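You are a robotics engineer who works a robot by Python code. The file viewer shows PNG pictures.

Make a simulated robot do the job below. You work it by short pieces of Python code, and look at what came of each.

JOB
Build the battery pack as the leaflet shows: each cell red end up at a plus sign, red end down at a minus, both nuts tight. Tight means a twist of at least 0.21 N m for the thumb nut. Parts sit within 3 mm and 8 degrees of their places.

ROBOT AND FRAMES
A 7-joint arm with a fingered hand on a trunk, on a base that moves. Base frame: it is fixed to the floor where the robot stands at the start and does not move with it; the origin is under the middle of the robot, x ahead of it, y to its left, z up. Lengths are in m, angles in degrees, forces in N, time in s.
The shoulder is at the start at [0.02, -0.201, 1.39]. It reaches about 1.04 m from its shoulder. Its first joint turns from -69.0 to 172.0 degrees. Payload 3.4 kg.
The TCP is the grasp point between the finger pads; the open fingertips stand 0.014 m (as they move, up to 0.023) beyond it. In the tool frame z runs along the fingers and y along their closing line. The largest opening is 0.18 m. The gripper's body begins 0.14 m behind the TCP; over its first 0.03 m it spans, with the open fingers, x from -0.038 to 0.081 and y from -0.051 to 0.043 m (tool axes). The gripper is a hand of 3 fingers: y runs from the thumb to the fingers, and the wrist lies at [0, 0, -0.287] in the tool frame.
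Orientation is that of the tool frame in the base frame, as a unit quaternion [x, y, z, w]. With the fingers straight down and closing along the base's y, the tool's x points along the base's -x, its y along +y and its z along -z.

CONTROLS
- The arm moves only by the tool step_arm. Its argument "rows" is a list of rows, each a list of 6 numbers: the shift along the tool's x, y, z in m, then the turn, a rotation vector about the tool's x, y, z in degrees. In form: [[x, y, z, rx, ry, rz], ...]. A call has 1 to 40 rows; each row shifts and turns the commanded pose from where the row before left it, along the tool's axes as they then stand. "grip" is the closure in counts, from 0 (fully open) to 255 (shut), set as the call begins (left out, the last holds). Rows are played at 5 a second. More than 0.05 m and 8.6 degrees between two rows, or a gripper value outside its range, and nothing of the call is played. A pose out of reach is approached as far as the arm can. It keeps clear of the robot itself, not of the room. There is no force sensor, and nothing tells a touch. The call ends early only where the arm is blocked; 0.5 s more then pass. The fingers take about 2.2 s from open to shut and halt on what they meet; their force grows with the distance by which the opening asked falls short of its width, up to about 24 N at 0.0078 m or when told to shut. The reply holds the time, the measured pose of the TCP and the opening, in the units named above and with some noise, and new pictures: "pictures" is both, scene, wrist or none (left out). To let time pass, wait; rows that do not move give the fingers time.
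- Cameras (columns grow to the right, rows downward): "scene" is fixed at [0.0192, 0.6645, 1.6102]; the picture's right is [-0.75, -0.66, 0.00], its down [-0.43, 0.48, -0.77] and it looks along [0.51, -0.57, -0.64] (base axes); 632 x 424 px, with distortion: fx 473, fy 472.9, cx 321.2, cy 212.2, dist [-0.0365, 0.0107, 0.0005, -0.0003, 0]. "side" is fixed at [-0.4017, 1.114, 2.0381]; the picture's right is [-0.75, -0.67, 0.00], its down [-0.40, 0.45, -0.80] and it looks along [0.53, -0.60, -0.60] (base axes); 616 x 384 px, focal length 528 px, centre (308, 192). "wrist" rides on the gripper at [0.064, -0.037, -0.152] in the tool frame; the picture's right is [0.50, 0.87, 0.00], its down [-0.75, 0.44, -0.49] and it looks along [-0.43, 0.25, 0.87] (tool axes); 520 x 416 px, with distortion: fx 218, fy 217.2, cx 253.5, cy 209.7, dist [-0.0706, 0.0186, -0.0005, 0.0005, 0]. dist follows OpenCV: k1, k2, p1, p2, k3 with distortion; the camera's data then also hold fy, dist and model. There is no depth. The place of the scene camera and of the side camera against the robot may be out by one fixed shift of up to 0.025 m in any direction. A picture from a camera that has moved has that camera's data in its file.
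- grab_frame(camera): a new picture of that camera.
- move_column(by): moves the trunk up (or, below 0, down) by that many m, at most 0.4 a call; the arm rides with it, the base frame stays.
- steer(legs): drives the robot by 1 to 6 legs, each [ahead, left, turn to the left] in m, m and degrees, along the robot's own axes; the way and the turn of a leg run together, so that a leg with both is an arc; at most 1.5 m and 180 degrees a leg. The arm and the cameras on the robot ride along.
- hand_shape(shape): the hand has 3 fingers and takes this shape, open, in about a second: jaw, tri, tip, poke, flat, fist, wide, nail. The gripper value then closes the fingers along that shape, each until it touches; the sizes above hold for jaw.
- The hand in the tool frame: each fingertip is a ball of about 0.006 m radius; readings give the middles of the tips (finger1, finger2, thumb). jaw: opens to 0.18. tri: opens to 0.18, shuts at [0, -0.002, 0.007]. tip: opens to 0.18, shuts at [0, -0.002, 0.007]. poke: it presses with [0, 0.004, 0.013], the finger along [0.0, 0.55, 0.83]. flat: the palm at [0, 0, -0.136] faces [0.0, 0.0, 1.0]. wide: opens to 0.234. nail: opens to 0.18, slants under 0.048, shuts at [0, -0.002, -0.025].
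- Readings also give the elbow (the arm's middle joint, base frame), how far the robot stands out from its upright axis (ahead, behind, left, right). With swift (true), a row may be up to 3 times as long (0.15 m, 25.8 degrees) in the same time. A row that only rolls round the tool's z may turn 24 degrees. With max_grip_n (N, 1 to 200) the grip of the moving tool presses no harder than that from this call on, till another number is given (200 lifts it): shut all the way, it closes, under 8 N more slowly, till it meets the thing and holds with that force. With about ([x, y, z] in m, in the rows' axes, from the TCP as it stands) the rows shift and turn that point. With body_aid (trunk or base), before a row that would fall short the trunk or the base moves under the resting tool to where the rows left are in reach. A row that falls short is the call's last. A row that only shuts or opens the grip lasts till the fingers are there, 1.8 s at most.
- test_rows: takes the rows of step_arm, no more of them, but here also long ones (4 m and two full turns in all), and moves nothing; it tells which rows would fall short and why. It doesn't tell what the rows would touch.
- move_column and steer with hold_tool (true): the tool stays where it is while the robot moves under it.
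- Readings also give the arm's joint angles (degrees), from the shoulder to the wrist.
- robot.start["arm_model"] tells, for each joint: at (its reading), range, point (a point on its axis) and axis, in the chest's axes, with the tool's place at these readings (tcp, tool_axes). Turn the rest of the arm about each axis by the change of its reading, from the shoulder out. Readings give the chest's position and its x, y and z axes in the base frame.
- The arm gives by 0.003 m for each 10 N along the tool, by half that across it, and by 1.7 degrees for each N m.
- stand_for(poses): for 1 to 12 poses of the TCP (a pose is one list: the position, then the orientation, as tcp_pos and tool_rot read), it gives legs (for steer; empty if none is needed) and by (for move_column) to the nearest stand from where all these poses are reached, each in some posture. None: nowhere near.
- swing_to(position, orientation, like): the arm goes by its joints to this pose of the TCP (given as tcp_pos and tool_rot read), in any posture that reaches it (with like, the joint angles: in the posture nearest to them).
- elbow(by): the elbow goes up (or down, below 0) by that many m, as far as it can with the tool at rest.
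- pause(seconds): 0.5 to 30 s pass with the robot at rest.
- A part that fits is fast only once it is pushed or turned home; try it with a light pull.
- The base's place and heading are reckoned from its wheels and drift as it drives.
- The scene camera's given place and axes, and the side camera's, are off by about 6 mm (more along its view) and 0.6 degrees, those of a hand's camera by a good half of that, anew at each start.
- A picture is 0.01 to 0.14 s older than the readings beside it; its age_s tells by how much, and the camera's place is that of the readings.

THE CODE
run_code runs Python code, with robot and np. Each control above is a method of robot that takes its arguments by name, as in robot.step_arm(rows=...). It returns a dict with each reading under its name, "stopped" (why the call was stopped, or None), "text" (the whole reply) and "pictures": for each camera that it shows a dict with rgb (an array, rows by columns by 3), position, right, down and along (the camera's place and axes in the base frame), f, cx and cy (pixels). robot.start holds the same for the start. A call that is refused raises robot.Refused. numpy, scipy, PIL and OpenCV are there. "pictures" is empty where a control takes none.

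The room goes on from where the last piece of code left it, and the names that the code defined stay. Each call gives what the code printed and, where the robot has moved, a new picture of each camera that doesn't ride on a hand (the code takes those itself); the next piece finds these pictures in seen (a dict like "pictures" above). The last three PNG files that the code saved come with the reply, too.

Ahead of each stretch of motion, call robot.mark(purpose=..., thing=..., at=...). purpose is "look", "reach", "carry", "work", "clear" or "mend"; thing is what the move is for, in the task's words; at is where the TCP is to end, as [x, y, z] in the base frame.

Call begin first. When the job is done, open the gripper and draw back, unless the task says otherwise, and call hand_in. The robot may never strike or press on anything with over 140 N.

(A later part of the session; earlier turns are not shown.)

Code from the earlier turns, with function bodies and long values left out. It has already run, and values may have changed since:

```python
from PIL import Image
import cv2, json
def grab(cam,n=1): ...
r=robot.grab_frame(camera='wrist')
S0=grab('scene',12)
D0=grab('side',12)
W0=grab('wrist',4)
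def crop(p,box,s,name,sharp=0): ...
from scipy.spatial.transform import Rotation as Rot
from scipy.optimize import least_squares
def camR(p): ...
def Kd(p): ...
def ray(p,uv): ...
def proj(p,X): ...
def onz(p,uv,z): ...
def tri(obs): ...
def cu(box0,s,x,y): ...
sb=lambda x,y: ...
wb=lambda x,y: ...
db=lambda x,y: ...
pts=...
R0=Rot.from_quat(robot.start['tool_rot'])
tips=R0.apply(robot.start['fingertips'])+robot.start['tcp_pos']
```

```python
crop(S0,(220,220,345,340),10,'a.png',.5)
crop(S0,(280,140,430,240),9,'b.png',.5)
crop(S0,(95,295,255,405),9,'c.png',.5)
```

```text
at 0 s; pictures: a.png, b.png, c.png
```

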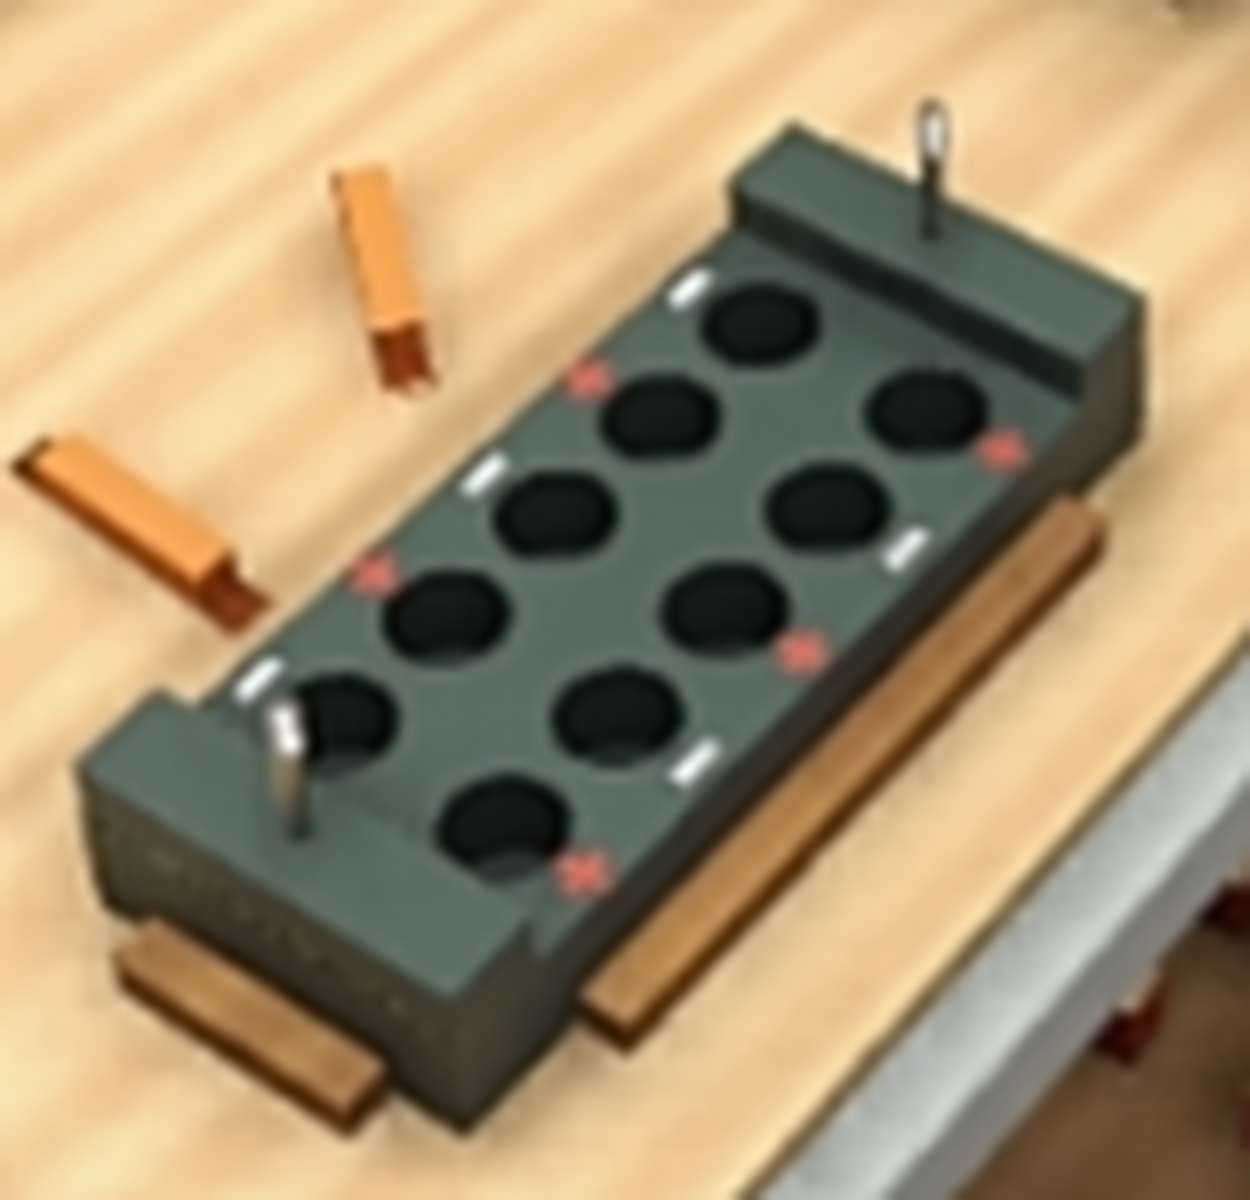

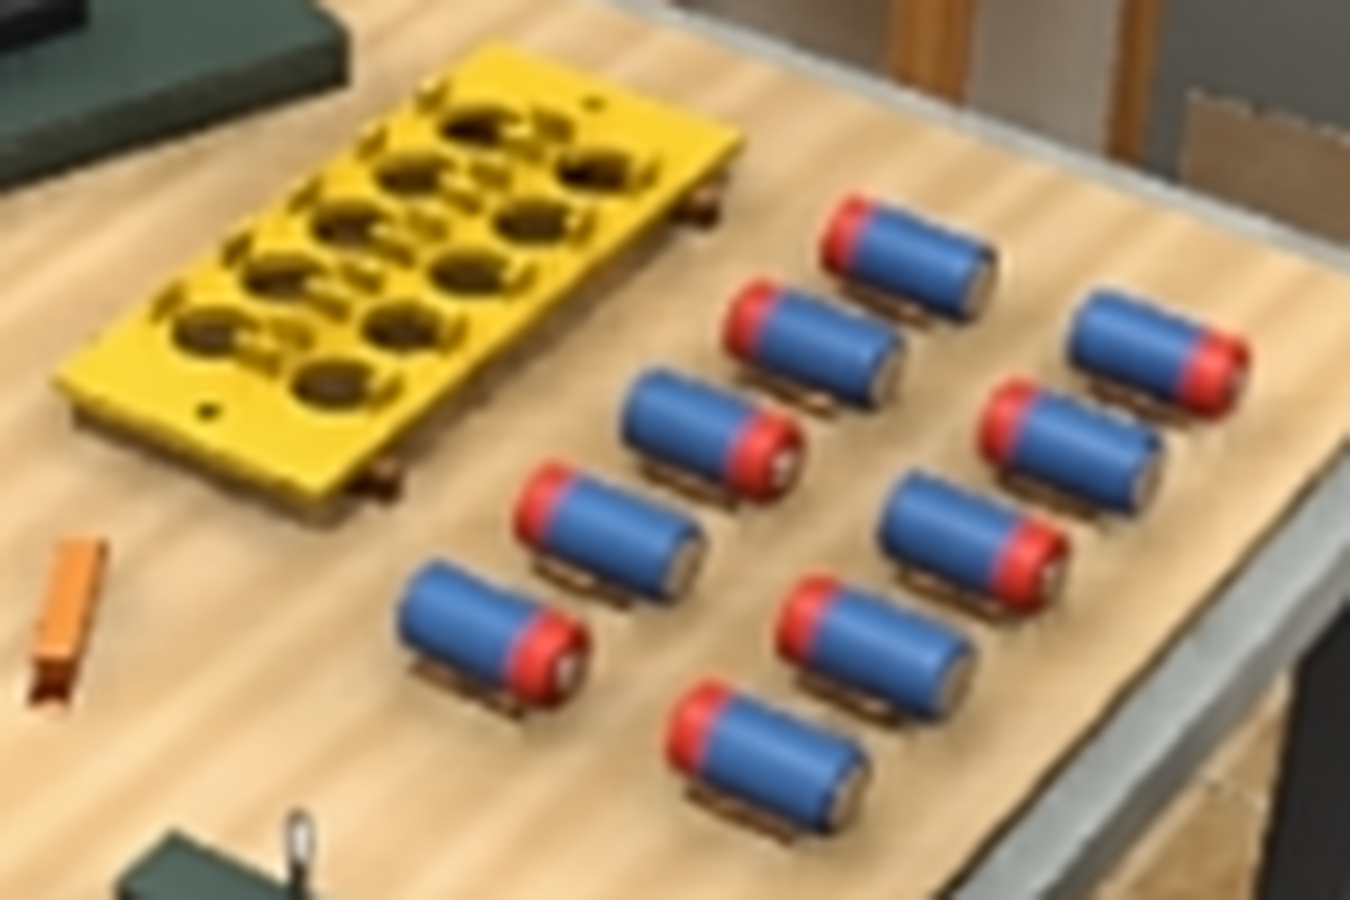

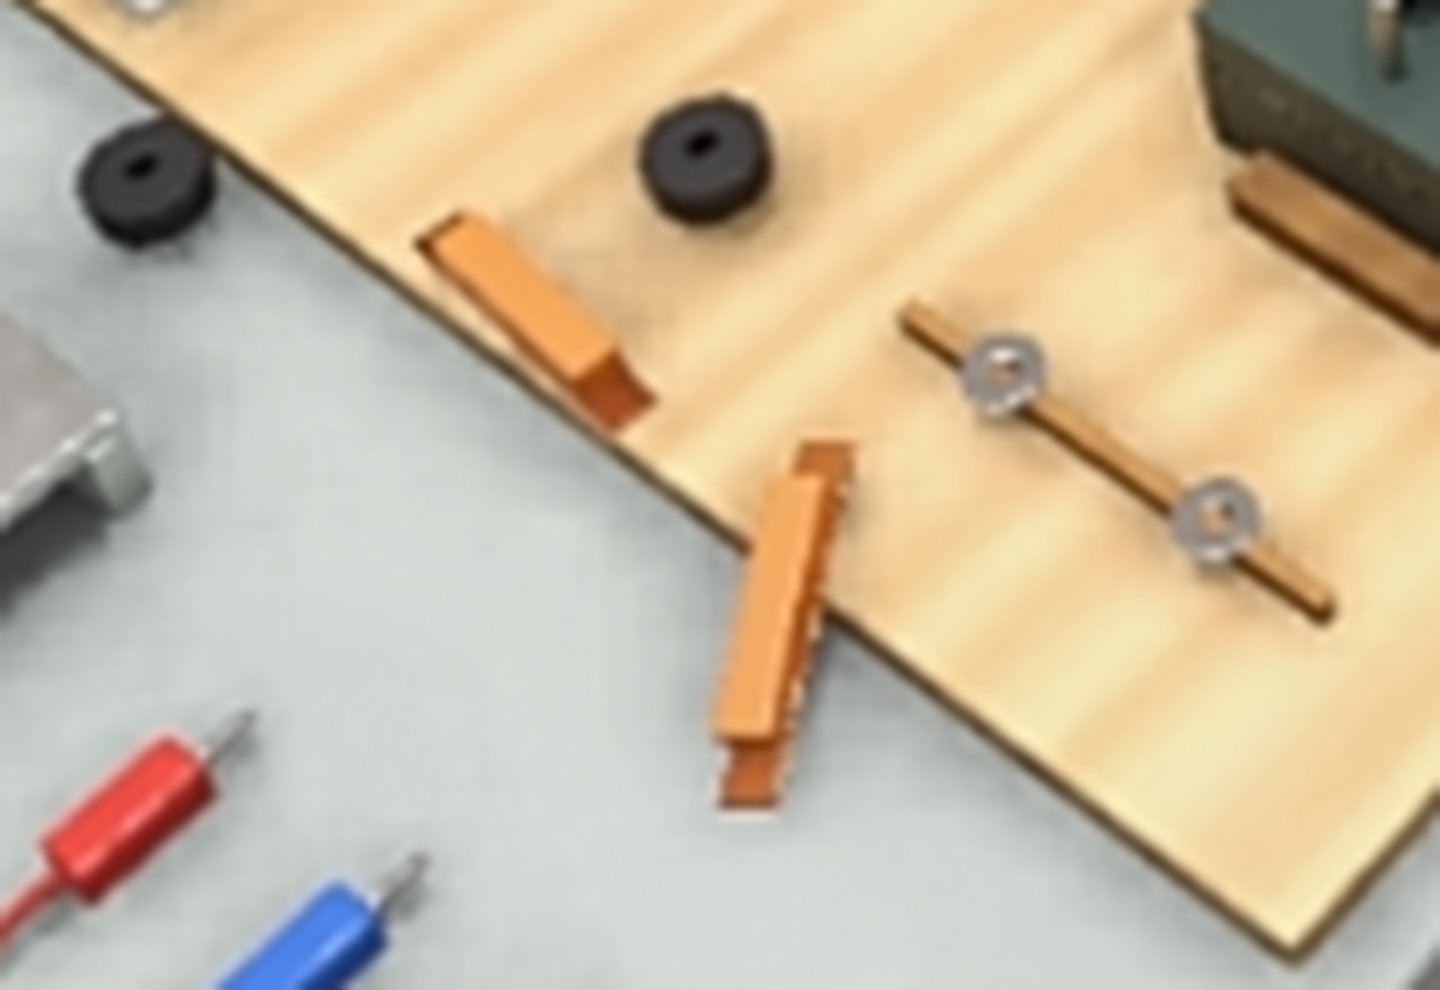

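```python
def adj(p,x):
    q=dict(p); q['position']=np.array(p['position'])+x[:3]
    R=Rot.from_rotvec(x[3:6]).as_matrix()
    M=camR(p); U,_,Vt=np.linalg.svd(M); M=U@Vt
    M=M@R.T; q['right'],q['down'],q['along']=M
    return q
s9=lambda x,y:cu((280,140),9,x,y)
# near-end centres of the cells: back row left->right, front row left->right
ends_s=[s9(562,668),s9(686,566),s9(780,461),s9(888,373),s9(983,286), s9(848,793),s9(957,681),s9(1045,572),s9(1149,479),s9(1234,379)]
ends_w=[wb(791,622),wb(694,584),wb(591,552),wb(486,510),wb(375,472), wb(900,491),wb(799,451),wb(691,413),wb(580,367),wb(461,327)]
oth=[(sb(1157,327),wb(288,163)),(s9(208,411),wb(586,792)),(s9(594,103),wb(227,685)),(sb(487,135),wb(143,849)),(sb(205,415),wb(632,908)),(s9(318,493),wb(652,737)),(s9(745,132),wb(240,607)),(s9(497,40),wb(170,731))]
padS=[cu((460,0),7,728,652),cu((460,0),7,187,490),cu((460,0),7,623,428)]
tt=np.array(robot.start['fingertips']); pad=tt.copy(); pad[:,:2]*=(0.096+0.003)/0.096; pad[:,2]=-0.001
padX=R0.apply(pad)+robot.start['tcp_pos']
def res(x):
    s=adj(S0,x[:6]); w=adj(W0,x[6:12]); r=[]
    r+=list(x[:3]/.015)+list(x[3:6]/np.radians(.5))+list(x[6:9]/.003)+list(x[9:12]/np.radians(.3))
    E=[]
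    for a,b in zip(ends_s,ends_w):
        X,_=tri([(s,a),(w,b)]); E.append(X); r+=list((proj(s,X)-a)/.5)+list((proj(w,X)-b)/.5)
    E=np.array(E); r+=list((E[:,2]-E[:,2].mean())/.0015)
    O=[]
    for a,b in oth:
        X,_=tri([(s,a),(w,b)]); O.append(X); r+=list((proj(s,X)-a)/.6)+list((proj(w,X)-b)/.6)
    O=np.array(O); r+=list((O[[1,2,5,6,7],2]-O[[1,2,5,6,7],2].mean())/.0015)
    r+=list(((proj(s,padX)-padS)/1.2).ravel())
    res.E=E;res.O=O
    return np.array(r)
f=least_squares(res,np.zeros(12),x_scale=.01); res(f.x)
print(f.x[:3],np.degrees(f.x[3:6]),f.x[6:9],np.degrees(f.x[9:]),f.cost)
print(res.E);print(res.O)
S=adj(S0,f.x[:6]); zt=res.E[:,2].mean()-0.014; print(zt)
h10=lambda x,y:cu((220,220),10,x,y); c9=lambda x,y:cu((95,295),9,x,y)
for nm,uv,dz in [('holes back',[h10(335,722),h10(446,616),h10(555,514),h10(660,417),h10(761,324)],.03),('holes front',[h10(505,828),h10(618,716),h10(725,609),h10(828,507),h10(927,411)],.03),
  ('blocks',[h10(80,765),h10(450,995),h10(1145,297),h10(795,123)],.045),('foot',[h10(463,1135),h10(1143,437),h10(105,905)],0),
  ('nuts',[c9(141,167),c9(701,145)],.012),('washers',[c9(1003,374),c9(1215,519)],.007),('links',[c9(520,292),c9(778,607),h10(133,508),h10(378,245),s9(68,598)],.012),
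  ('board',[c9(1295,958),sb(1157,327),sb(360,30)],0),('lid',[sb(172,230),sb(487,135)],.02),('leaf',[sb(205,415),cu((10,70),5,505,1135)],0.003)]:
    print(nm,onz(S,uv,zt+dz))
```

```text
[-0.0156 -0.004  -0.0023] [-0.2168  0.0523 -0.0319] [-0.0002  0.0002 -0.0009] [ 0.0672  0.1176 -0.123 ] 4.18897559802757
[[ 0.5316 -0.0172  0.8863]
 [ 0.5344 -0.0733  0.8859]
 [ 0.5424 -0.1268  0.8864]
 [ 0.5453 -0.1818  0.8857]
 [ 0.5504 -0.2358  0.886 ]
 [ 0.4454 -0.0273  0.8862]
 [ 0.4504 -0.0821  0.8861]
 [ 0.4584 -0.1355  0.8857]
 [ 0.4618 -0.1905  0.885 ]
 [ 0.4688 -0.2447  0.8865]]
[[ 0.4474 -0.3371  0.8686]
 [ 0.6748 -0.0339  0.8909]
 [ 0.6951 -0.2313  0.8907]
 [ 0.8249 -0.2128  0.8943]
 [ 0.762   0.0647  0.8776]
 [ 0.627  -0.0277  0.8889]
 [ 0.6489 -0.2496  0.8896]
 [ 0.7409 -0.2396  0.8899]]
0.8719681837561174
holes back [[0.4997 0.2934 0.902 ]
 [0.5035 0.2603 0.902 ]
 [0.507  0.2267 0.902 ]
 [0.5103 0.1931 0.902 ]
 [0.5135 0.1595 0.902 ]]
holes front [[0.4562 0.2897 0.902 ]
 [0.4597 0.2559 0.902 ]
 [0.4634 0.2223 0.902 ]
 [0.467  0.1886 0.902 ]
 [0.4701 0.1552 0.902 ]]
blocks [[0.5172 0.3402 0.917 ]
 [0.4264 0.3307 0.917 ]
 [0.4484 0.1114 0.917 ]
 [0.5399 0.1206 0.917 ]]
foot [[0.4288 0.3298 0.872 ]
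 [0.45   0.1087 0.872 ]
 [0.5199 0.339  0.872 ]]
nuts [[0.6769 0.5019 0.884 ]
 [0.5928 0.4188 0.884 ]]
washers [[0.5018 0.4106 0.879 ]
 [0.4433 0.4041 0.879 ]]
links [[0.5889 0.4662 0.884 ]
 [0.4881 0.475  0.884 ]
 [0.5868 0.2728 0.884 ]
 [0.6069 0.185  0.884 ]
 [0.6512 0.0464 0.884 ]]
board [[ 0.3649  0.4528  0.872 ]
 [ 0.4454 -0.3326  0.872 ]
 [ 0.9986 -0.2808  0.872 ]]
lid [[ 0.8874 -0.0251  0.892 ]
 [ 0.8261 -0.2146  0.892 ]]
leaf [[0.7665 0.0618 0.875 ]
 [0.7222 0.4778 0.875 ]]
at 0 s; pictures: none, as the robot has not moved
```

```python
from scipy.ndimage import map_coordinates
E=res.E.copy()
u=E[0]-E[4]+E[5]-E[9]; u[2]=0; u/=np.linalg.norm(u); ax=np.array([u[1],-u[0],0]); print(ax,np.degrees(np.arctan2(ax[1],ax[0])))
def basis(a):
    a=np.array(a,float)/np.linalg.norm(a); t=np.array([0,0,1.]) if abs(a[2])<.9 else np.array([1.,0,0])
    b=np.cross(t,a); b/=np.linalg.norm(b); return b,np.cross(a,b)
def circ(c,a,r,n=48):
    b1,b2=basis(a); t=np.linspace(0,2*np.pi,n,endpoint=False)
    return np.array(c)+r*(np.outer(np.cos(t),b1)+np.outer(np.sin(t),b2))
def cylpts(c,a,r,L): return np.r_[circ(c,a,r),circ(np.array(c)+np.array(a)*L,a,r)]
def overlay(p,box,s,name,hulls=(),polys=(),pts=(),sharp=.3,gain=1.,gamma=1.):
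    im=np.array(p.get('rgbf',p['rgb']),np.float32)
    im=255*np.clip(im*gain/255,0,1)**gamma
    c=crop(im,box,s,name,sharp).copy()
    T=lambda X:((np.atleast_2d(proj(p,X))-box[:2]+.5)*s-.5)
    for X in hulls:
        h=cv2.convexHull(np.round(T(X)*16).astype(np.int32)); cv2.polylines(c,[h],True,(0,255,0),1,cv2.LINE_AA,4)
    for X in polys:
        cv2.polylines(c,[np.round(T(X)*16).astype(np.int32)],True,(255,0,255),1,cv2.LINE_AA,4)
    for X in pts:
        for q in T(X):
            if np.all(np.abs(q)<1e4): cv2.drawMarker(c,tuple(int(v) for v in np.round(q)),(0,255,255),cv2.MARKER_CROSS,9,1)
    Image.fromarray(c).save(name); return c
overlay(S,(310,155,430,240),11,'a.png',hulls=[cylpts(e,ax,.013,.05) for e in E[:5]]+[cylpts(e,ax,.0115,.043) for e in E[5:]])
Hb=onz(S,[h10(335,722),h10(446,616),h10(555,514),h10(660,417),h10(761,324),h10(505,828),h10(618,716),h10(725,609),h10(828,507),h10(927,411)],.902)
overlay(S,(220,220,345,340),10,'b.png',polys=[circ(h,[0,0,1],.0135) for h in Hb[:5]]+[circ(h,[0,0,1],.0125) for h in Hb[5:]],gamma=.7)
```

```text
[0.9954 0.0962 0.    ] 5.519642987531964
at 0 s; pictures: a.png, b.png
```

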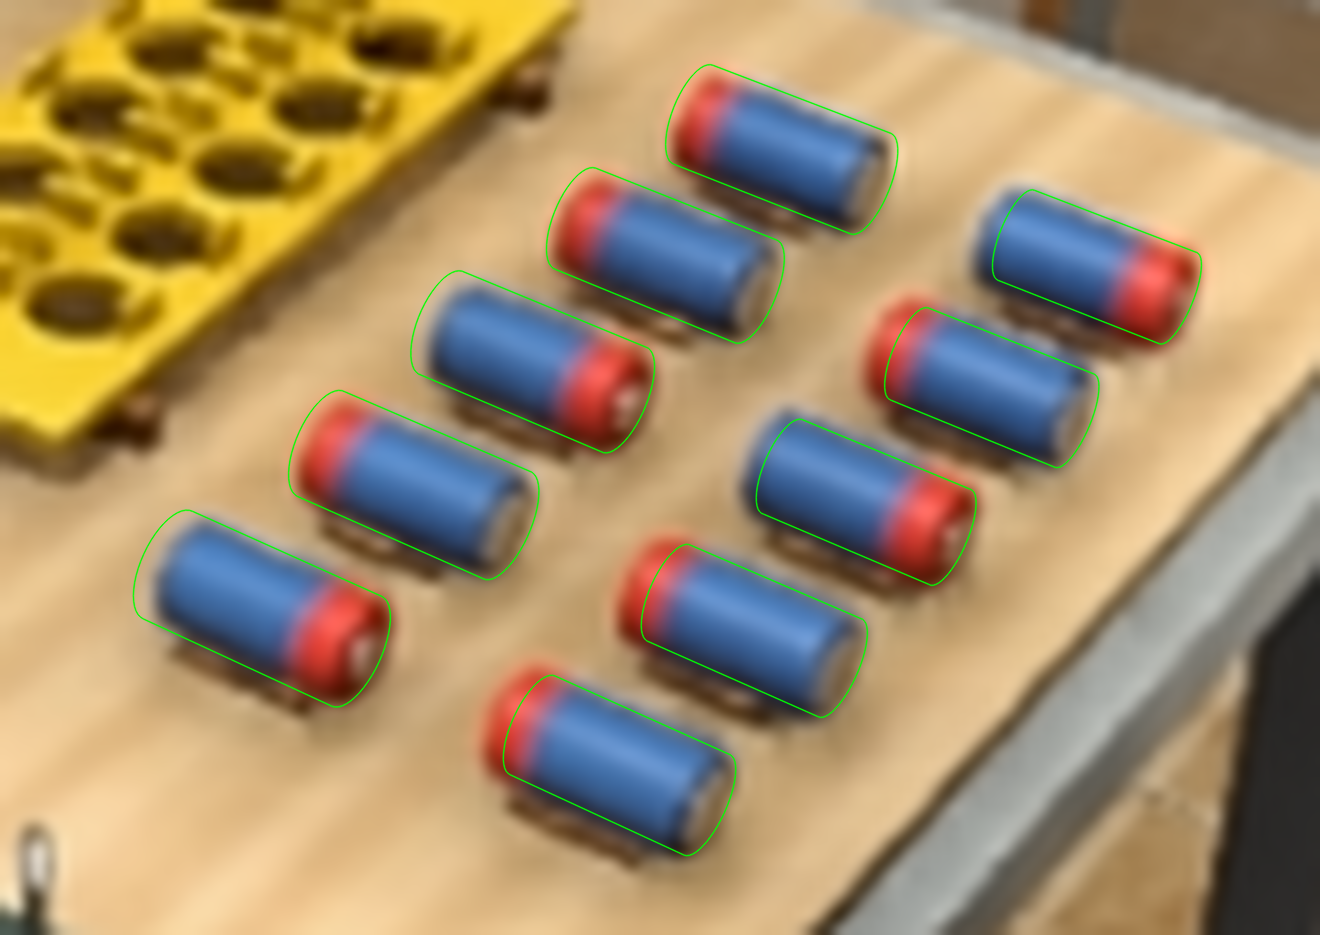

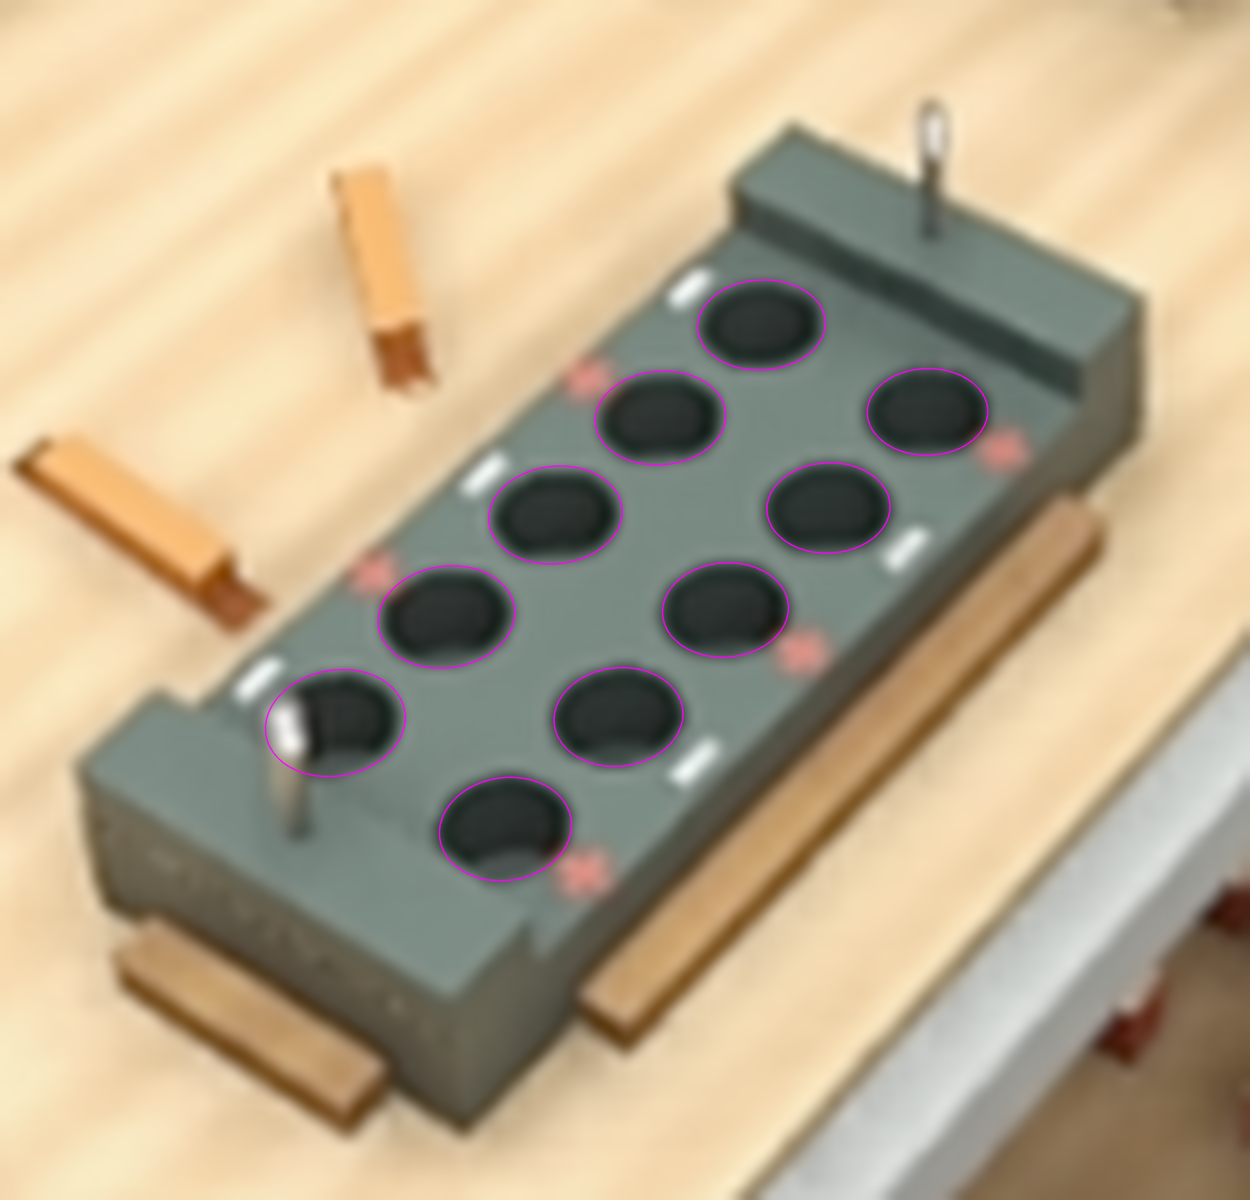

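```python
r=robot.grab_frame(camera='wrist'); print(r.keys())
print([np.round(q['position'],5) for q in W0['all']],[np.round(q['along'],5) for q in W0['all']])
AM=robot.start['arm_model']; Q0=np.array(AM['at']); RNG=np.array(AM['range']); PT=np.array(AM['point']); AXS=np.array(AM['axis']); AXS/=np.linalg.norm(AXS,axis=1)[:,None]
T0=np.array(AM['tool_axes']).T; U,_,Vt=np.linalg.svd(T0); T0=U@Vt
def rod(a,t):
    K=np.array([[0,-a[2],a[1]],[a[2],0,-a[0]],[-a[1],a[0],0]]); return np.eye(3)+np.sin(t)*K+(1-np.cos(t))*K@K
def fk(q,full=False):
    R=np.eye(3); t=np.zeros(3); P=[];A=[]
    for i in range(7):
        P.append(R@PT[i]+t); A.append(R@AXS[i])
        Ri=rod(AXS[i],np.radians(q[i]-Q0[i])); t=R@(PT[i]-Ri@PT[i])+t; R=R@Ri
    p=R@np.array(AM['tcp'])+t
    return (p,R@T0,np.array(P),np.array(A)) if full else (p,R@T0)
def Rz(d): return rod(np.array([0,0,1.]),np.radians(d))
def ik(p,R,chest,q0,head=0,it=120,mid=0.02):
    # chest: position; head: heading
    Rc=Rz(head); p=Rc.T@(np.array(p)-chest); R=Rc.T@R; q=np.array(q0,float)
    for k in range(it):
        pp,RR,P,A=fk(q,True)
        e=np.r_[p-pp,0.3*Rot.from_matrix(R@RR.T).as_rotvec()]
        J=np.r_[np.cross(A,pp-P).T,0.3*A.T]
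        Ji=J.T@np.linalg.inv(J@J.T+2e-4*np.eye(6))
        c=(q-RNG.mean(1))/(RNG[:,1]-RNG[:,0])*2
        g=-mid*(c+4*c**7)*(k<it-15)
        dq=Ji@e+(np.eye(7)-np.linalg.pinv(J)@J)@g
        dq*=min(1,0.3/np.abs(dq).max()); q=np.clip(q+np.degrees(dq),RNG[:,0],RNG[:,1])
    return q,np.linalg.norm(e)
TH=5.7
ex=Rz(TH)@[1,0,0]; ey=Rz(TH)@[0,1,0]; ez=np.array([0,0,1.])
def toolR(z,y):
    z=np.array(z,float); z/=np.linalg.norm(z); y=np.array(y,float); y-=z*(y@z); y/=np.linalg.norm(y)
    return np.c_[np.cross(y,z),y,z]
def Rpick(d,al):  # d: cell axis from held end to free end (horizontal); thumb on top
    a=np.radians(al); return toolR(d*np.cos(a)-ez*np.sin(a),-ez)
def Rput(t,al):   # t: horizontal direction from the cell to the thumb
    a=np.radians(al); return toolR(-ez*np.cos(a)-t*np.sin(a),-t)
q0=np.array(robot.start['joint angles'])
def best(p,R,chest,head=0,n=6,seed=0):
    rs=np.random.RandomState(seed); out=[]
    for i in range(n):
        qs=np.array([60,60,-50,90,0,0,0.])+rs.uniform(-1,1,7)*[40,40,50,30,140,90,160]
        q,e=ik(p,R,chest,qs,head,it=80)
        if e<1e-3 and not any(np.abs(q-o).max()<25 for o in out): out.append(q)
    return out
chest=np.array([0.0,0.22,1.33])
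for nm,p,R in [('pick f5',E[9]+ex*.015,Rpick(ex,38)),('pick b1',E[0]+ex*.015,Rpick(ex,38)),('pick f1 far',E[5]+ex*.032,Rpick(-ex,45)),
   ('put f1',Hb[5]+ez*.03,Rput(-ex,38)),('put b1 out',Hb[0]+ez*.03,Rput(ex,38)),('put b5 out',Hb[4]+ez*.03,Rput(ex,38)),('put b3 side',Hb[2]+ez*.03,Rput(-ey,38))]:
    print(nm); 
    for q in best(p,R,chest): print('   ',np.round(q))
```

```text
dict_keys(['stopped', 'text', 'taken', 'pictures'])
[array([ 0.2471, -0.4383,  1.3289]), array([ 0.2471, -0.4383,  1.3289]), array([ 0.2471, -0.4383,  1.3289]), array([ 0.2471, -0.4383,  1.3289])] [array([ 0.4255,  0.2472, -0.8705]), array([ 0.4255,  0.2472, -0.8705]), array([ 0.4255,  0.2472, -0.8705]), array([ 0.4255,  0.2472, -0.8705])]
pick f5
    [  50.   92. -102.  103.  -68.  -15.  -28.]
    [-28.  99. -16. 117. 160.  22. 113.]
    [ -2.   1.  41. 120.  37. -80. 141.]
    [ -49.   70.    6.  111.  -13.  -13. -101.]
pick b1
    [ 21.  64. -68. 121. -14. -50. -95.]
    [ -5. -17.  11. 125.   5. -68. 155.]
pick f1 far
    [  75.   27.  -98.   62.  108. -110.   30.]
put f1
    [  5.  -2. -54. 121. -25. -98.  39.]
put b1 out
    [  76.  -11. -101.   15.  -72.  110.   21.]
    [  75.   -6.  -86.   45.  104. -110. -131.]
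put b5 out
    [  80.    9. -107.   35.  -68.  107.   20.]
    [  78.   12.  -91.   60.  108. -108. -135.]
put b3 side
    [ 57.  42. -73.  87. -79.  62. 117.]
    [  75.   44. -100.   88.  -63.   49.  111.]
    [ 51.  42. -63. 110.  87. -67. -40.]
at 0 s; pictures: none, as the robot has not moved
```

```python
W=adj(W0,f.x[6:12])
print('table corner',onz(W,wb(247,92),.868),onz(W,wb(1155,455),.868),onz(S,sb(1200,345),.868),onz(S,cu((80,220),5,790,995),.868))
w2=lambda x,y:cu((0,0),2,x,y)
print('wheels',onz(W,[w2(595,217),w2(690,277),w2(660,178),w2(713,100),w2(694,55)],.05))
print('leg foot',onz(W,w2(498,263),0),onz(S,(404,358),0))
crop(W0,(270,0,440,170),6,'a.png')
def pose(p,R): return list(map(float,p))+list(map(float,Rot.from_matrix(R).as_quat()))
td=-(0.044*ex+0.034*ey); td/=np.linalg.norm(td)
Rdn=lambda y:toolR(-ez,y)
L=[pose(E[9]+ex*.015,Rpick(ex,38)),pose(E[5]+ex*.015,Rpick(ex,38)),pose(E[0]+ex*.015,Rpick(ex,38)),pose(E[5]+ex*.032,Rpick(-ex,45)),pose(Hb[5]+ez*.03,Rput(td,38)),pose(Hb[0]+ez*.03,Rput(td,38)),pose(Hb[9]+ez*.03,Rput(td,38)),pose([.685,-.13,.89],Rdn(ex)),pose([.485,.22,.93],Rdn(ex))]
print(robot.stand_for(poses=L)['text'])
print(robot.stand_for(poses=L+[pose([.857,-.12,.91],Rdn(ex)),pose([.677,.502,.885],Rdn(ex))])['text'])
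```

```text
table corner [ 0.4292 -0.3652  0.868 ] [0.3787 0.0808 0.868 ] [ 0.4219 -0.3388  0.868 ] [0.345  0.4726 0.868 ]
wheels [[ 0.2049 -0.1862  0.05  ]
 [ 0.1953  0.1435  0.05  ]
 [ 0.0388 -0.0942  0.05  ]
 [-0.1666 -0.0907  0.05  ]
 [-0.2116 -0.1905  0.05  ]]
leg foot [ 0.4496 -0.3497  0.    ] [ 0.4458 -0.3367  0.    ]
legs: [[0.075, 0.075, 0.0]]
by: -0.1
legs: [[0.075, 0.225, 0.0], [0.0, 0.0, 30.0]]
by: 0.0
at 0 s; pictures: scene, side, a.png
```

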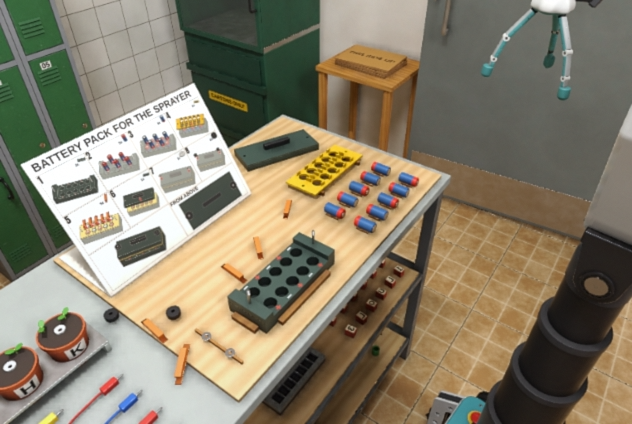

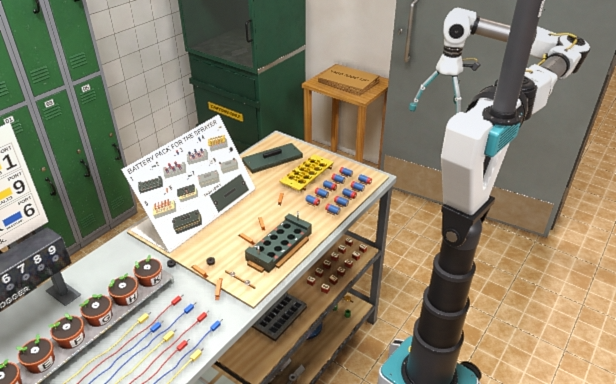

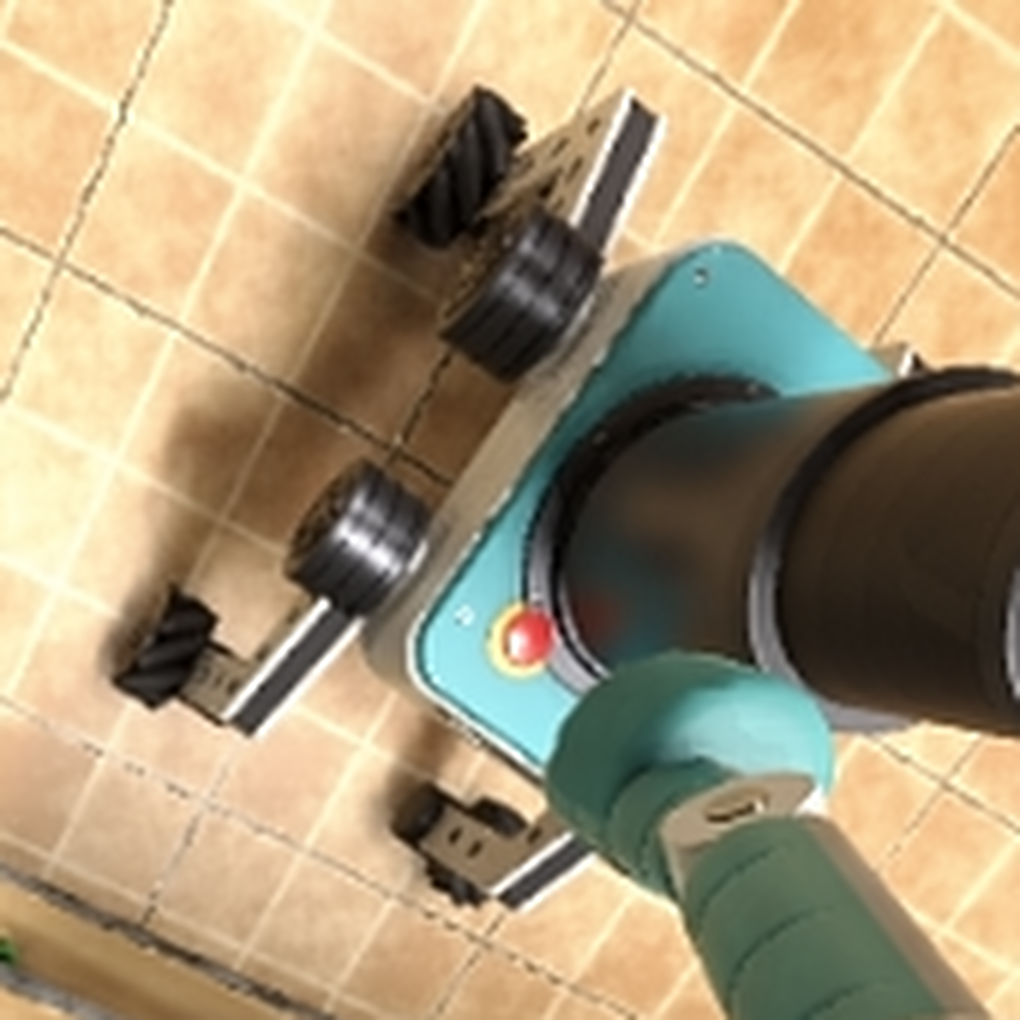

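```python
from scipy.spatial.transform import Slerp
print('reach',max(np.linalg.norm(fk([80,40,0,a,0,0,0],True)[2][5]-PT[1]) for a in range(2,30)))
def follow(q,way,chest,head,n=20,show=True):
    q=np.array(q,float); p,R=fk(q); p=Rz(head)@p+chest; R=Rz(head)@R
    for (p1,R1) in way:
        sl=Slerp([0,1],Rot.from_matrix([R,R1])); qs=[]; em=0
        for s in np.linspace(0,1,n+1)[1:]:
            q,e=ik(p+(p1-p)*s,sl(s).as_matrix(),chest,q,head,it=22,mid=.01); qs.append(q); em=max(em,e)
        qs=np.array(qs); p,R=p1,R1
        if show: print(np.round(q),'err %.4f'%em,'maxstep',np.round(np.abs(np.diff(qs,axis=0)).max()),'elbow',np.round(Rz(head)@fk(q,True)[2][3]+chest,2))
    return q
for cz in (1.389,1.31):
    ch=np.array([.066,.182,cz]); print(cz)
    q=follow(q0,[(E[9]+ex*.012,Rpick(ex,28)),(Hb[9]+ez*.04,Rput(td,28)),(E[7]+ex*.012,Rpick(ex,28)),(Hb[5]+ez*.04,Rput(td,28)),(E[0]+ex*.012,Rpick(ex,35)),(Hb[1]+ez*.04,Rput(td,28)),(E[5]+ex*.035,Rpick(-ex,38))],ch,5.7)
```

```text
reach 0.745750685477678
1.389
[ 121.  131. -147.  110. -161.    0.   34.] err 0.1069 maxstep 30.0 elbow [-0.06 -0.33  1.25]
[ 170.  147. -147.  144. -145.  102.  172.] err 0.3945 maxstep 14.0 elbow [ 0.1  -0.24  1.08]
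[ 126.  147. -147.  122. -159.   11.   17.] err 0.3882 maxstep 9.0 elbow [-0.11 -0.26  1.19]
[ 170.  147. -147.  144. -156.  115.  172.] err 0.5727 maxstep 11.0 elbow [ 0.1  -0.24  1.08]
[ 146.  147. -147.  136. -164.   44.   16.] err 0.5680 maxstep 11.0 elbow [-0.02 -0.25  1.12]
[ 170.  147. -147.  144. -156.  115.  172.] err 0.5499 maxstep 10.0 elbow [ 0.1  -0.24  1.08]
[ 170.  147. -147.   93. -164.  115.  172.] err 0.5382 maxstep 4.0 elbow [ 0.1  -0.24  1.08]
1.31
[ 109.  128. -142.  119. -155.    5.   36.] err 0.0092 maxstep 16.0 elbow [-0.07 -0.34  1.22]
[ 170.  147. -147.  144. -139.  115.  172.] err 0.3342 maxstep 10.0 elbow [ 0.1  -0.24  1.  ]
[ 122.  143. -147.  131. -155.   19.   20.] err 0.3338 maxstep 10.0 elbow [-0.11 -0.27  1.13]
[ 170.  147. -147.  144. -150.  115.  172.] err 0.5180 maxstep 11.0 elbow [ 0.1  -0.24  1.  ]
[ 148.  147. -147.  143. -164.   55.   20.] err 0.5170 maxstep 10.0 elbow [-0.02 -0.25  1.03]
[ 170.  147. -147.  144. -150.  115.  172.] err 0.4992 maxstep 10.0 elbow [ 0.1  -0.24  1.  ]
[  94.   26. -147.   63.  -35.   92.  172.] err 0.4819 maxstep 74.0 elbow [ 0.47 -0.12  1.31]
at 0 s; pictures: none, as the robot has not moved
```

```python
def arm4(q4):
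    R=np.eye(3); t=np.zeros(3); P=[]
    for i in range(4):
        P.append(R@PT[i]+t); Ri=rod(AXS[i],np.radians(q4[i]-Q0[i])); t=R@(PT[i]-Ri@PT[i])+t; R=R@Ri
    return P[3],R@PT[5]+t,R
WL=T0.T@(PT[5]-np.array(AM['tcp'])); print(WL)
def wrap(a): return (np.array(a)+180)%360-180
def postures(p,R,chest,head,sw):
    Rc=Rz(head); p=Rc.T@(np.array(p)-chest); R=Rc.T@R; w=p+R@WL; s=PT[1]; n=(w-s)/np.linalg.norm(w-s)
    dn=-ez+n*n[2]; dn/=np.linalg.norm(dn); out=np.cross(dn,n)   # swivel 0: elbow down, 90: out
    if out[1]>0 and n[0]>0: out=-out
    want=dn*np.cos(np.radians(sw))+out*np.sin(np.radians(sw))
    def r(q):
        e,ww,_=arm4(q); v=e-s; v=v-n*(v@n); return np.r_[ww-w,0.2*(v/np.linalg.norm(v)-want)]
    b=None
    for g in ([20,40,-30,90],[70,70,-70,90],[-20,40,10,100],[80,20,-110,50]):
        o=least_squares(r,g,bounds=(RNG[:4,0],RNG[:4,1]),x_scale=50)
        if o.cost<1e-7: b=o.x;break
    if b is None: return []
    sols=[]
    for g in ([-90,70,0],[90,-70,0],[90,70,0],[-90,-70,0]):
        o=least_squares(lambda x:Rot.from_matrix(fk(np.r_[b,x])[1].T@R).as_rotvec(),g,x_scale=50)
        x=wrap(o.x)
        if o.cost<1e-8 and not any(np.abs(wrap(x-y[4:])).max()<5 for y in sols): sols.append(np.r_[b,x])
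    return sorted(sols,key=lambda q:-q[5])
def table(nm,p,R,ch,head=5.7,sws=(0,30,60,90,120)):
    print(nm)
    for sw in sws:
        s=postures(p,R,ch,head,sw)
        if s: print('  ',sw,np.round(s[0][:4]),[np.round(q[4:]).tolist() for q in s])
ch=np.array([.066,.182,1.389])
table('pick f5',E[9]+ex*.012,Rpick(ex,28),ch)
table('pick b1',E[0]+ex*.012,Rpick(ex,35),ch)
table('put f5',Hb[9]+ez*.04,Rput(td,28),ch)
table('put f1',Hb[5]+ez*.04,Rput(td,28),ch)
table('put b2 side',Hb[1]+ez*.04,Rput(-ey,28),ch)
td2=(0.044*ex-0.034*ey)/.0556
table('put f3 far diag',Hb[7]+ez*.04,Rput(td2,28),ch)
table('pick far',E[5]+ex*.035,Rpick(-ex,38),ch,sws=(90,120,150,180))
```

```text
[ 0.     -0.0001 -0.2872]
pick f5
   0 [ -5. -14.  68. 101.] [[-119.0, 70.0, -83.0], [61.0, -70.0, 97.0]]
   30 [-26.  -2.  47. 101.] [[-103.0, 49.0, -74.0], [77.0, -49.0, 106.0]]
   60 [-41.  17.  31. 101.] [[-84.0, 26.0, -73.0], [96.0, -26.0, 107.0]]
   90 [-53.  38.  18. 101.] [[-13.0, 8.0, -126.0], [167.0, -8.0, 54.0]]
   120 [-61.  62.   6. 101.] [[78.0, 23.0, 162.0], [-102.0, -23.0, -18.0]]
pick b1
   0 [-27.  -7.  11. 115.] [[-161.0, 35.0, -24.0], [19.0, -35.0, 156.0]]
   30 [-29.  19.  -4. 115.] [[176.0, 31.0, 23.0]]
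   60 [-22.  44. -23. 115.] [[155.0, 36.0, 67.0], [-25.0, -36.0, -113.0]]
   90 [  6.  63. -63. 115.] [[148.0, 48.0, 100.0], [-32.0, -48.0, -80.0]]
   120 [  63.   61. -129.  115.] [[149.0, 61.0, 127.0], [-31.0, -61.0, -53.0]]
put f5
   0 [ -8.   1. -10. 125.] [[-168.0, 91.0, 156.0], [12.0, -91.0, -24.0]]
   30 [ -0.  27. -26. 125.] [[-155.0, 82.0, -179.0], [25.0, -82.0, 1.0]]
   60 [ 20.  48. -53. 125.] [[-146.0, 68.0, -156.0], [34.0, -68.0, 24.0]]
   90 [  63.   55. -100.  125.] [[-144.0, 53.0, -131.0], [36.0, -53.0, 49.0]]
   120 [  98.   42. -141.  125.] [[-153.0, 38.0, -100.0], [27.0, -38.0, 80.0]]
put f1
   0 [ -1.   0. -35. 118.] [[2.0, -89.0, -3.0]]
   30 [ 17.  20. -53. 118.] [[-164.0, 84.0, -158.0], [16.0, -84.0, 22.0]]
   60 [ 43.  31. -79. 118.] [[-152.0, 74.0, -134.0], [28.0, -74.0, 46.0]]
   90 [  73.   29. -110.  118.] [[-145.0, 60.0, -111.0], [35.0, -60.0, 69.0]]
   120 [  97.   16. -135.  118.] [[-144.0, 44.0, -86.0], [36.0, -44.0, 94.0]]
put b2 side
   0 [ 13.  -3. -13. 100.] [[-151.0, 104.0, 113.0], [29.0, -104.0, -67.0]]
   30 [ 22.  19. -33. 100.] [[-129.0, 90.0, 130.0], [51.0, -90.0, -50.0]]
   60 [ 41.  36. -60. 100.] [[-110.0, 70.0, 140.0], [70.0, -70.0, -40.0]]
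   90 [ 70.  41. -98. 100.] [[-92.0, 49.0, 144.0], [88.0, -49.0, -36.0]]
   120 [  97.   31. -132.  100.] [[-65.0, 27.0, 136.0], [115.0, -27.0, -44.0]]
put f3 far diag
   0 [ 22.  -5. -13.  87.] [[-153.0, 124.0, 64.0], [27.0, -124.0, -116.0]]
   30 [ 30.  15. -35.  87.] [[-122.0, 111.0, 80.0], [58.0, -111.0, -100.0]]
   60 [ 47.  30. -62.  87.] [[-98.0, 93.0, 86.0], [82.0, -93.0, -94.0]]
   90 [ 72.  34. -97.  87.] [[-75.0, 73.0, 85.0], [105.0, -73.0, -95.0]]
   120 [  95.   26. -129.   87.] [[-47.0, 56.0, 74.0], [133.0, -56.0, -106.0]]
pick far
   90 [ 60.  31. -89.  45.] [[-85.0, 112.0, -165.0], [95.0, -112.0, 15.0]]
   120 [  75.   28. -123.   45.] [[-58.0, 104.0, -169.0], [122.0, -104.0, 11.0]]
at 0 s; pictures: none, as the robot has not moved
```

```python
ch=np.array([.056,.072,1.389])
table('pick f5',E[9]+ex*.012,Rpick(ex,28),ch)
table('pick f1',E[5]+ex*.012,Rpick(ex,28),ch)
table('pick b1',E[0]+ex*.012,Rpick(ex,35),ch)
table('put f5',Hb[9]+ez*.04,Rput(td,28),ch)
table('put f1',Hb[5]+ez*.04,Rput(td,28),ch)
table('pick far',E[5]+ex*.035,Rpick(-ex,38),ch-[0,0,.08],sws=(60,90,120,150))
def rel(p0,Ra,p1,Rb): return list(map(float,Ra.T@(p1-p0)))+list(map(float,np.degrees(Rot.from_matrix(Ra.T@Rb).as_rotvec())))
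pS=np.array(robot.start['tcp_pos']); RS=R0.as_matrix()
way=[(pS,RS),(E[9]-ex*.04+ez*.04,Rpick(ex,28)),(E[9]+ex*.012,Rpick(ex,28)),(E[9]+ez*.08,Rpick(ex,28)),(Hb[9]+ez*.07,Rput(td,28))]
t=robot.test_rows(rows=[rel(*way[i],*way[i+1]) for i in range(len(way)-1)]); print(t)
```

```text
pick f5
   0 [-18. -23.  49. 110.] [[-120.0, 53.0, -78.0], [60.0, -53.0, 102.0]]
   30 [-34.  -3.  28. 110.] [[-113.0, 32.0, -63.0], [67.0, -32.0, 117.0]]
   60 [-44.  20.  13. 110.] [[-125.0, 9.0, -31.0], [55.0, -9.0, 149.0]]
   90 [-47.  45.  -1. 110.] [[112.0, 16.0, 110.0], [-68.0, -16.0, -70.0]]
   120 [-37.  69. -27. 110.] [[112.0, 38.0, 131.0], [-68.0, -38.0, -49.0]]
pick f1
   0 [-37.  16. -21. 116.] [[123.0, 28.0, 66.0], [-57.0, -28.0, -114.0]]
   30 [-22.  38. -44. 116.] [[122.0, 49.0, 88.0], [-58.0, -49.0, -92.0]]
   60 [  9.  51. -82. 116.] [[130.0, 69.0, 106.0], [-50.0, -69.0, -74.0]]
   90 [  47.   45. -126.  116.] [[142.0, 86.0, 124.0], [-38.0, -86.0, -56.0]]
pick b1
   0 [-23.   6. -15. 112.] [[158.0, 37.0, 27.0], [-22.0, -37.0, -153.0]]
   30 [-13.  29. -34. 112.] [[150.0, 47.0, 60.0], [-30.0, -47.0, -120.0]]
   60 [ 11.  46. -65. 112.] [[151.0, 59.0, 87.0], [-29.0, -59.0, -93.0]]
   90 [  48.   48. -109.  112.] [[158.0, 69.0, 112.0], [-22.0, -69.0, -68.0]]
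   120 [  76.   33. -143.  112.] [[168.0, 76.0, 137.0], [-12.0, -76.0, -43.0]]
put f5
   0 [ -0.  -0. -29. 117.] [[-176.0, 89.0, 172.0], [4.0, -89.0, -8.0]]
   30 [ 15.  21. -47. 117.] [[-161.0, 83.0, -163.0], [19.0, -83.0, 16.0]]
   60 [ 40.  34. -74. 117.] [[-149.0, 72.0, -140.0], [31.0, -72.0, 40.0]]
   90 [  72.   35. -108.  117.] [[-143.0, 57.0, -118.0], [37.0, -57.0, 62.0]]
   120 [  97.   22. -135.  117.] [[-144.0, 41.0, -92.0], [36.0, -41.0, 88.0]]
put f1
   0 [  8.  -8. -45. 104.] [[177.0, 87.0, -173.0], [-3.0, -87.0, 7.0]]
   30 [ 27.   7. -63. 104.] [[-166.0, 84.0, -150.0], [14.0, -84.0, 30.0]]
   60 [ 50.  15. -85. 104.] [[-150.0, 75.0, -129.0], [30.0, -75.0, 51.0]]
   90 [  75.   12. -109.  104.] [[-138.0, 61.0, -109.0], [42.0, -61.0, 71.0]]
   120 [  97.    1. -129.  104.] [[-130.0, 44.0, -90.0], [50.0, -44.0, 90.0]]
pick far
   60 [ 54.  21. -61.  50.] [[-101.0, 126.0, -150.0], [79.0, -126.0, 30.0]]
   90 [ 69.  24. -93.  50.] [[-73.0, 115.0, -151.0], [107.0, -115.0, 29.0]]
   120 [  84.   20. -125.   50.] [[-47.0, 106.0, -157.0], [133.0, -106.0, 23.0]]
{'stopped': None, 'text': 'would fall short: row 1, 2, 3, 4 (row 1: joint 4 at its end (1 is at the shoulder); short by 0.186 m and 65.0 degrees; another posture of the arm reaches the last pose; with body_aid the robot looks for a place from which the rows are in reach)\nfingertips at the last pose, as now bent (base frame): [[0.445, 0.248, 0.99], [0.559, 0.127, 0.99], [0.41, 0.1, 0.922]]', 'would fall short': 'row 1, 2, 3, 4 (row 1: joint 4 at its end (1 is at the shoulder); short by 0.186 m and 65.0 degrees; another posture of the arm reaches the last pose; with body_aid the robot looks for a place from which the rows are in reach)', 'fingertips at the last pose, as now bent (base frame)': [[0.445, 0.248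, 0.99], [0.559, 0.127, 0.99], [0.41, 0.1, 0.922]], 'pictures': {}}
at 0 s; pictures: scene, side
```

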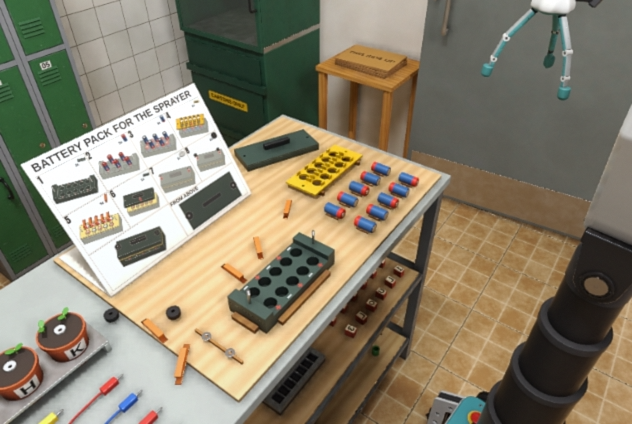

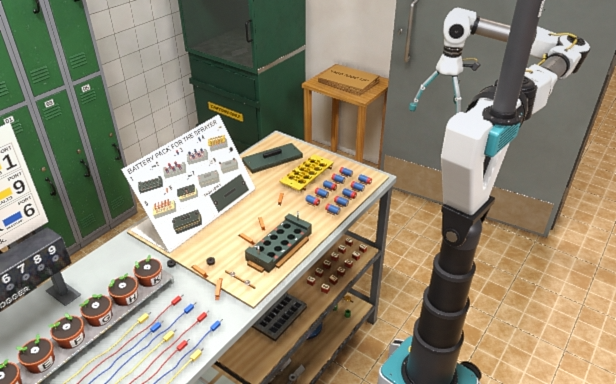

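```python
LOG=[]
def upd(r,cmd=None,show=True):
    global cur,pm,Rm,pc,Rc
    cur=r; pm=np.array(r['tcp_pos'],float); Rm=Rot.from_quat(r['tool_rot']).as_matrix()
    pc,Rc=(pm.copy(),Rm.copy()) if cmd is None else (np.array(cmd[0],float),np.array(cmd[1]))
    LOG.append({k:v for k,v in r.items() if k!='pictures'})
    if show: print('t',r['time'],'stop',r['stopped'],'tcp',pm,'err mm',np.round((pm-pc)*1e3,1),'deg',np.round(np.degrees(Rot.from_matrix(Rm@Rc.T).as_rotvec()),2),'open',r['opening'],'q',r['joint angles'])
    return r
robot.mark(purpose='reach',thing='first cell (red end up)',at=[0.39,-0.30,1.18])
r=upd(robot.steer(legs=[[0.073,0.057,6.2]])); print(r['text'])
W1=grab('wrist',3); crop(W1,(0,0,520,416),2,'a.png')
```

```text
t 2.1 stop None tcp [ 0.4202 -0.3055  1.1756] err mm [0. 0. 0.] deg [0. 0. 0.] open 0.1803 q [86.8, 95.3, -74.2, 122.7, -83.1, 100.5, 118.0]
time: 2.1
tcp_pos: [0.4202, -0.3055, 1.1756]
tool_rot: [-0.053, 0.999, 0.001, -0.001]
opening: 0.1803
shape: jaw
fingertips: [[0.0841, 0.0473, 0.0065], [-0.0834, 0.048, 0.0076], [0.0001, -0.096, 0.0072]]
joint angles: [86.8, 95.3, -74.2, 122.7, -83.1, 100.5, 118.0]
elbow: [0.1494, -0.5223, 1.3973]
trunk travel left (down, up): [-0.496, 0.047]
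robot x, y, heading: [0.0743, 0.0597, 6.0]
stands out: [0.401, 0.281, 0.269, 0.665]
chest position: [0.0737, 0.0513, 1.3885]
chest axes: [[0.9945, 0.1047, -0.0024], [-0.1046, 0.9945, 0.0058], [0.003, -0.0056, 1.0]]
at 2 s; pictures: scene, side, a.png
```

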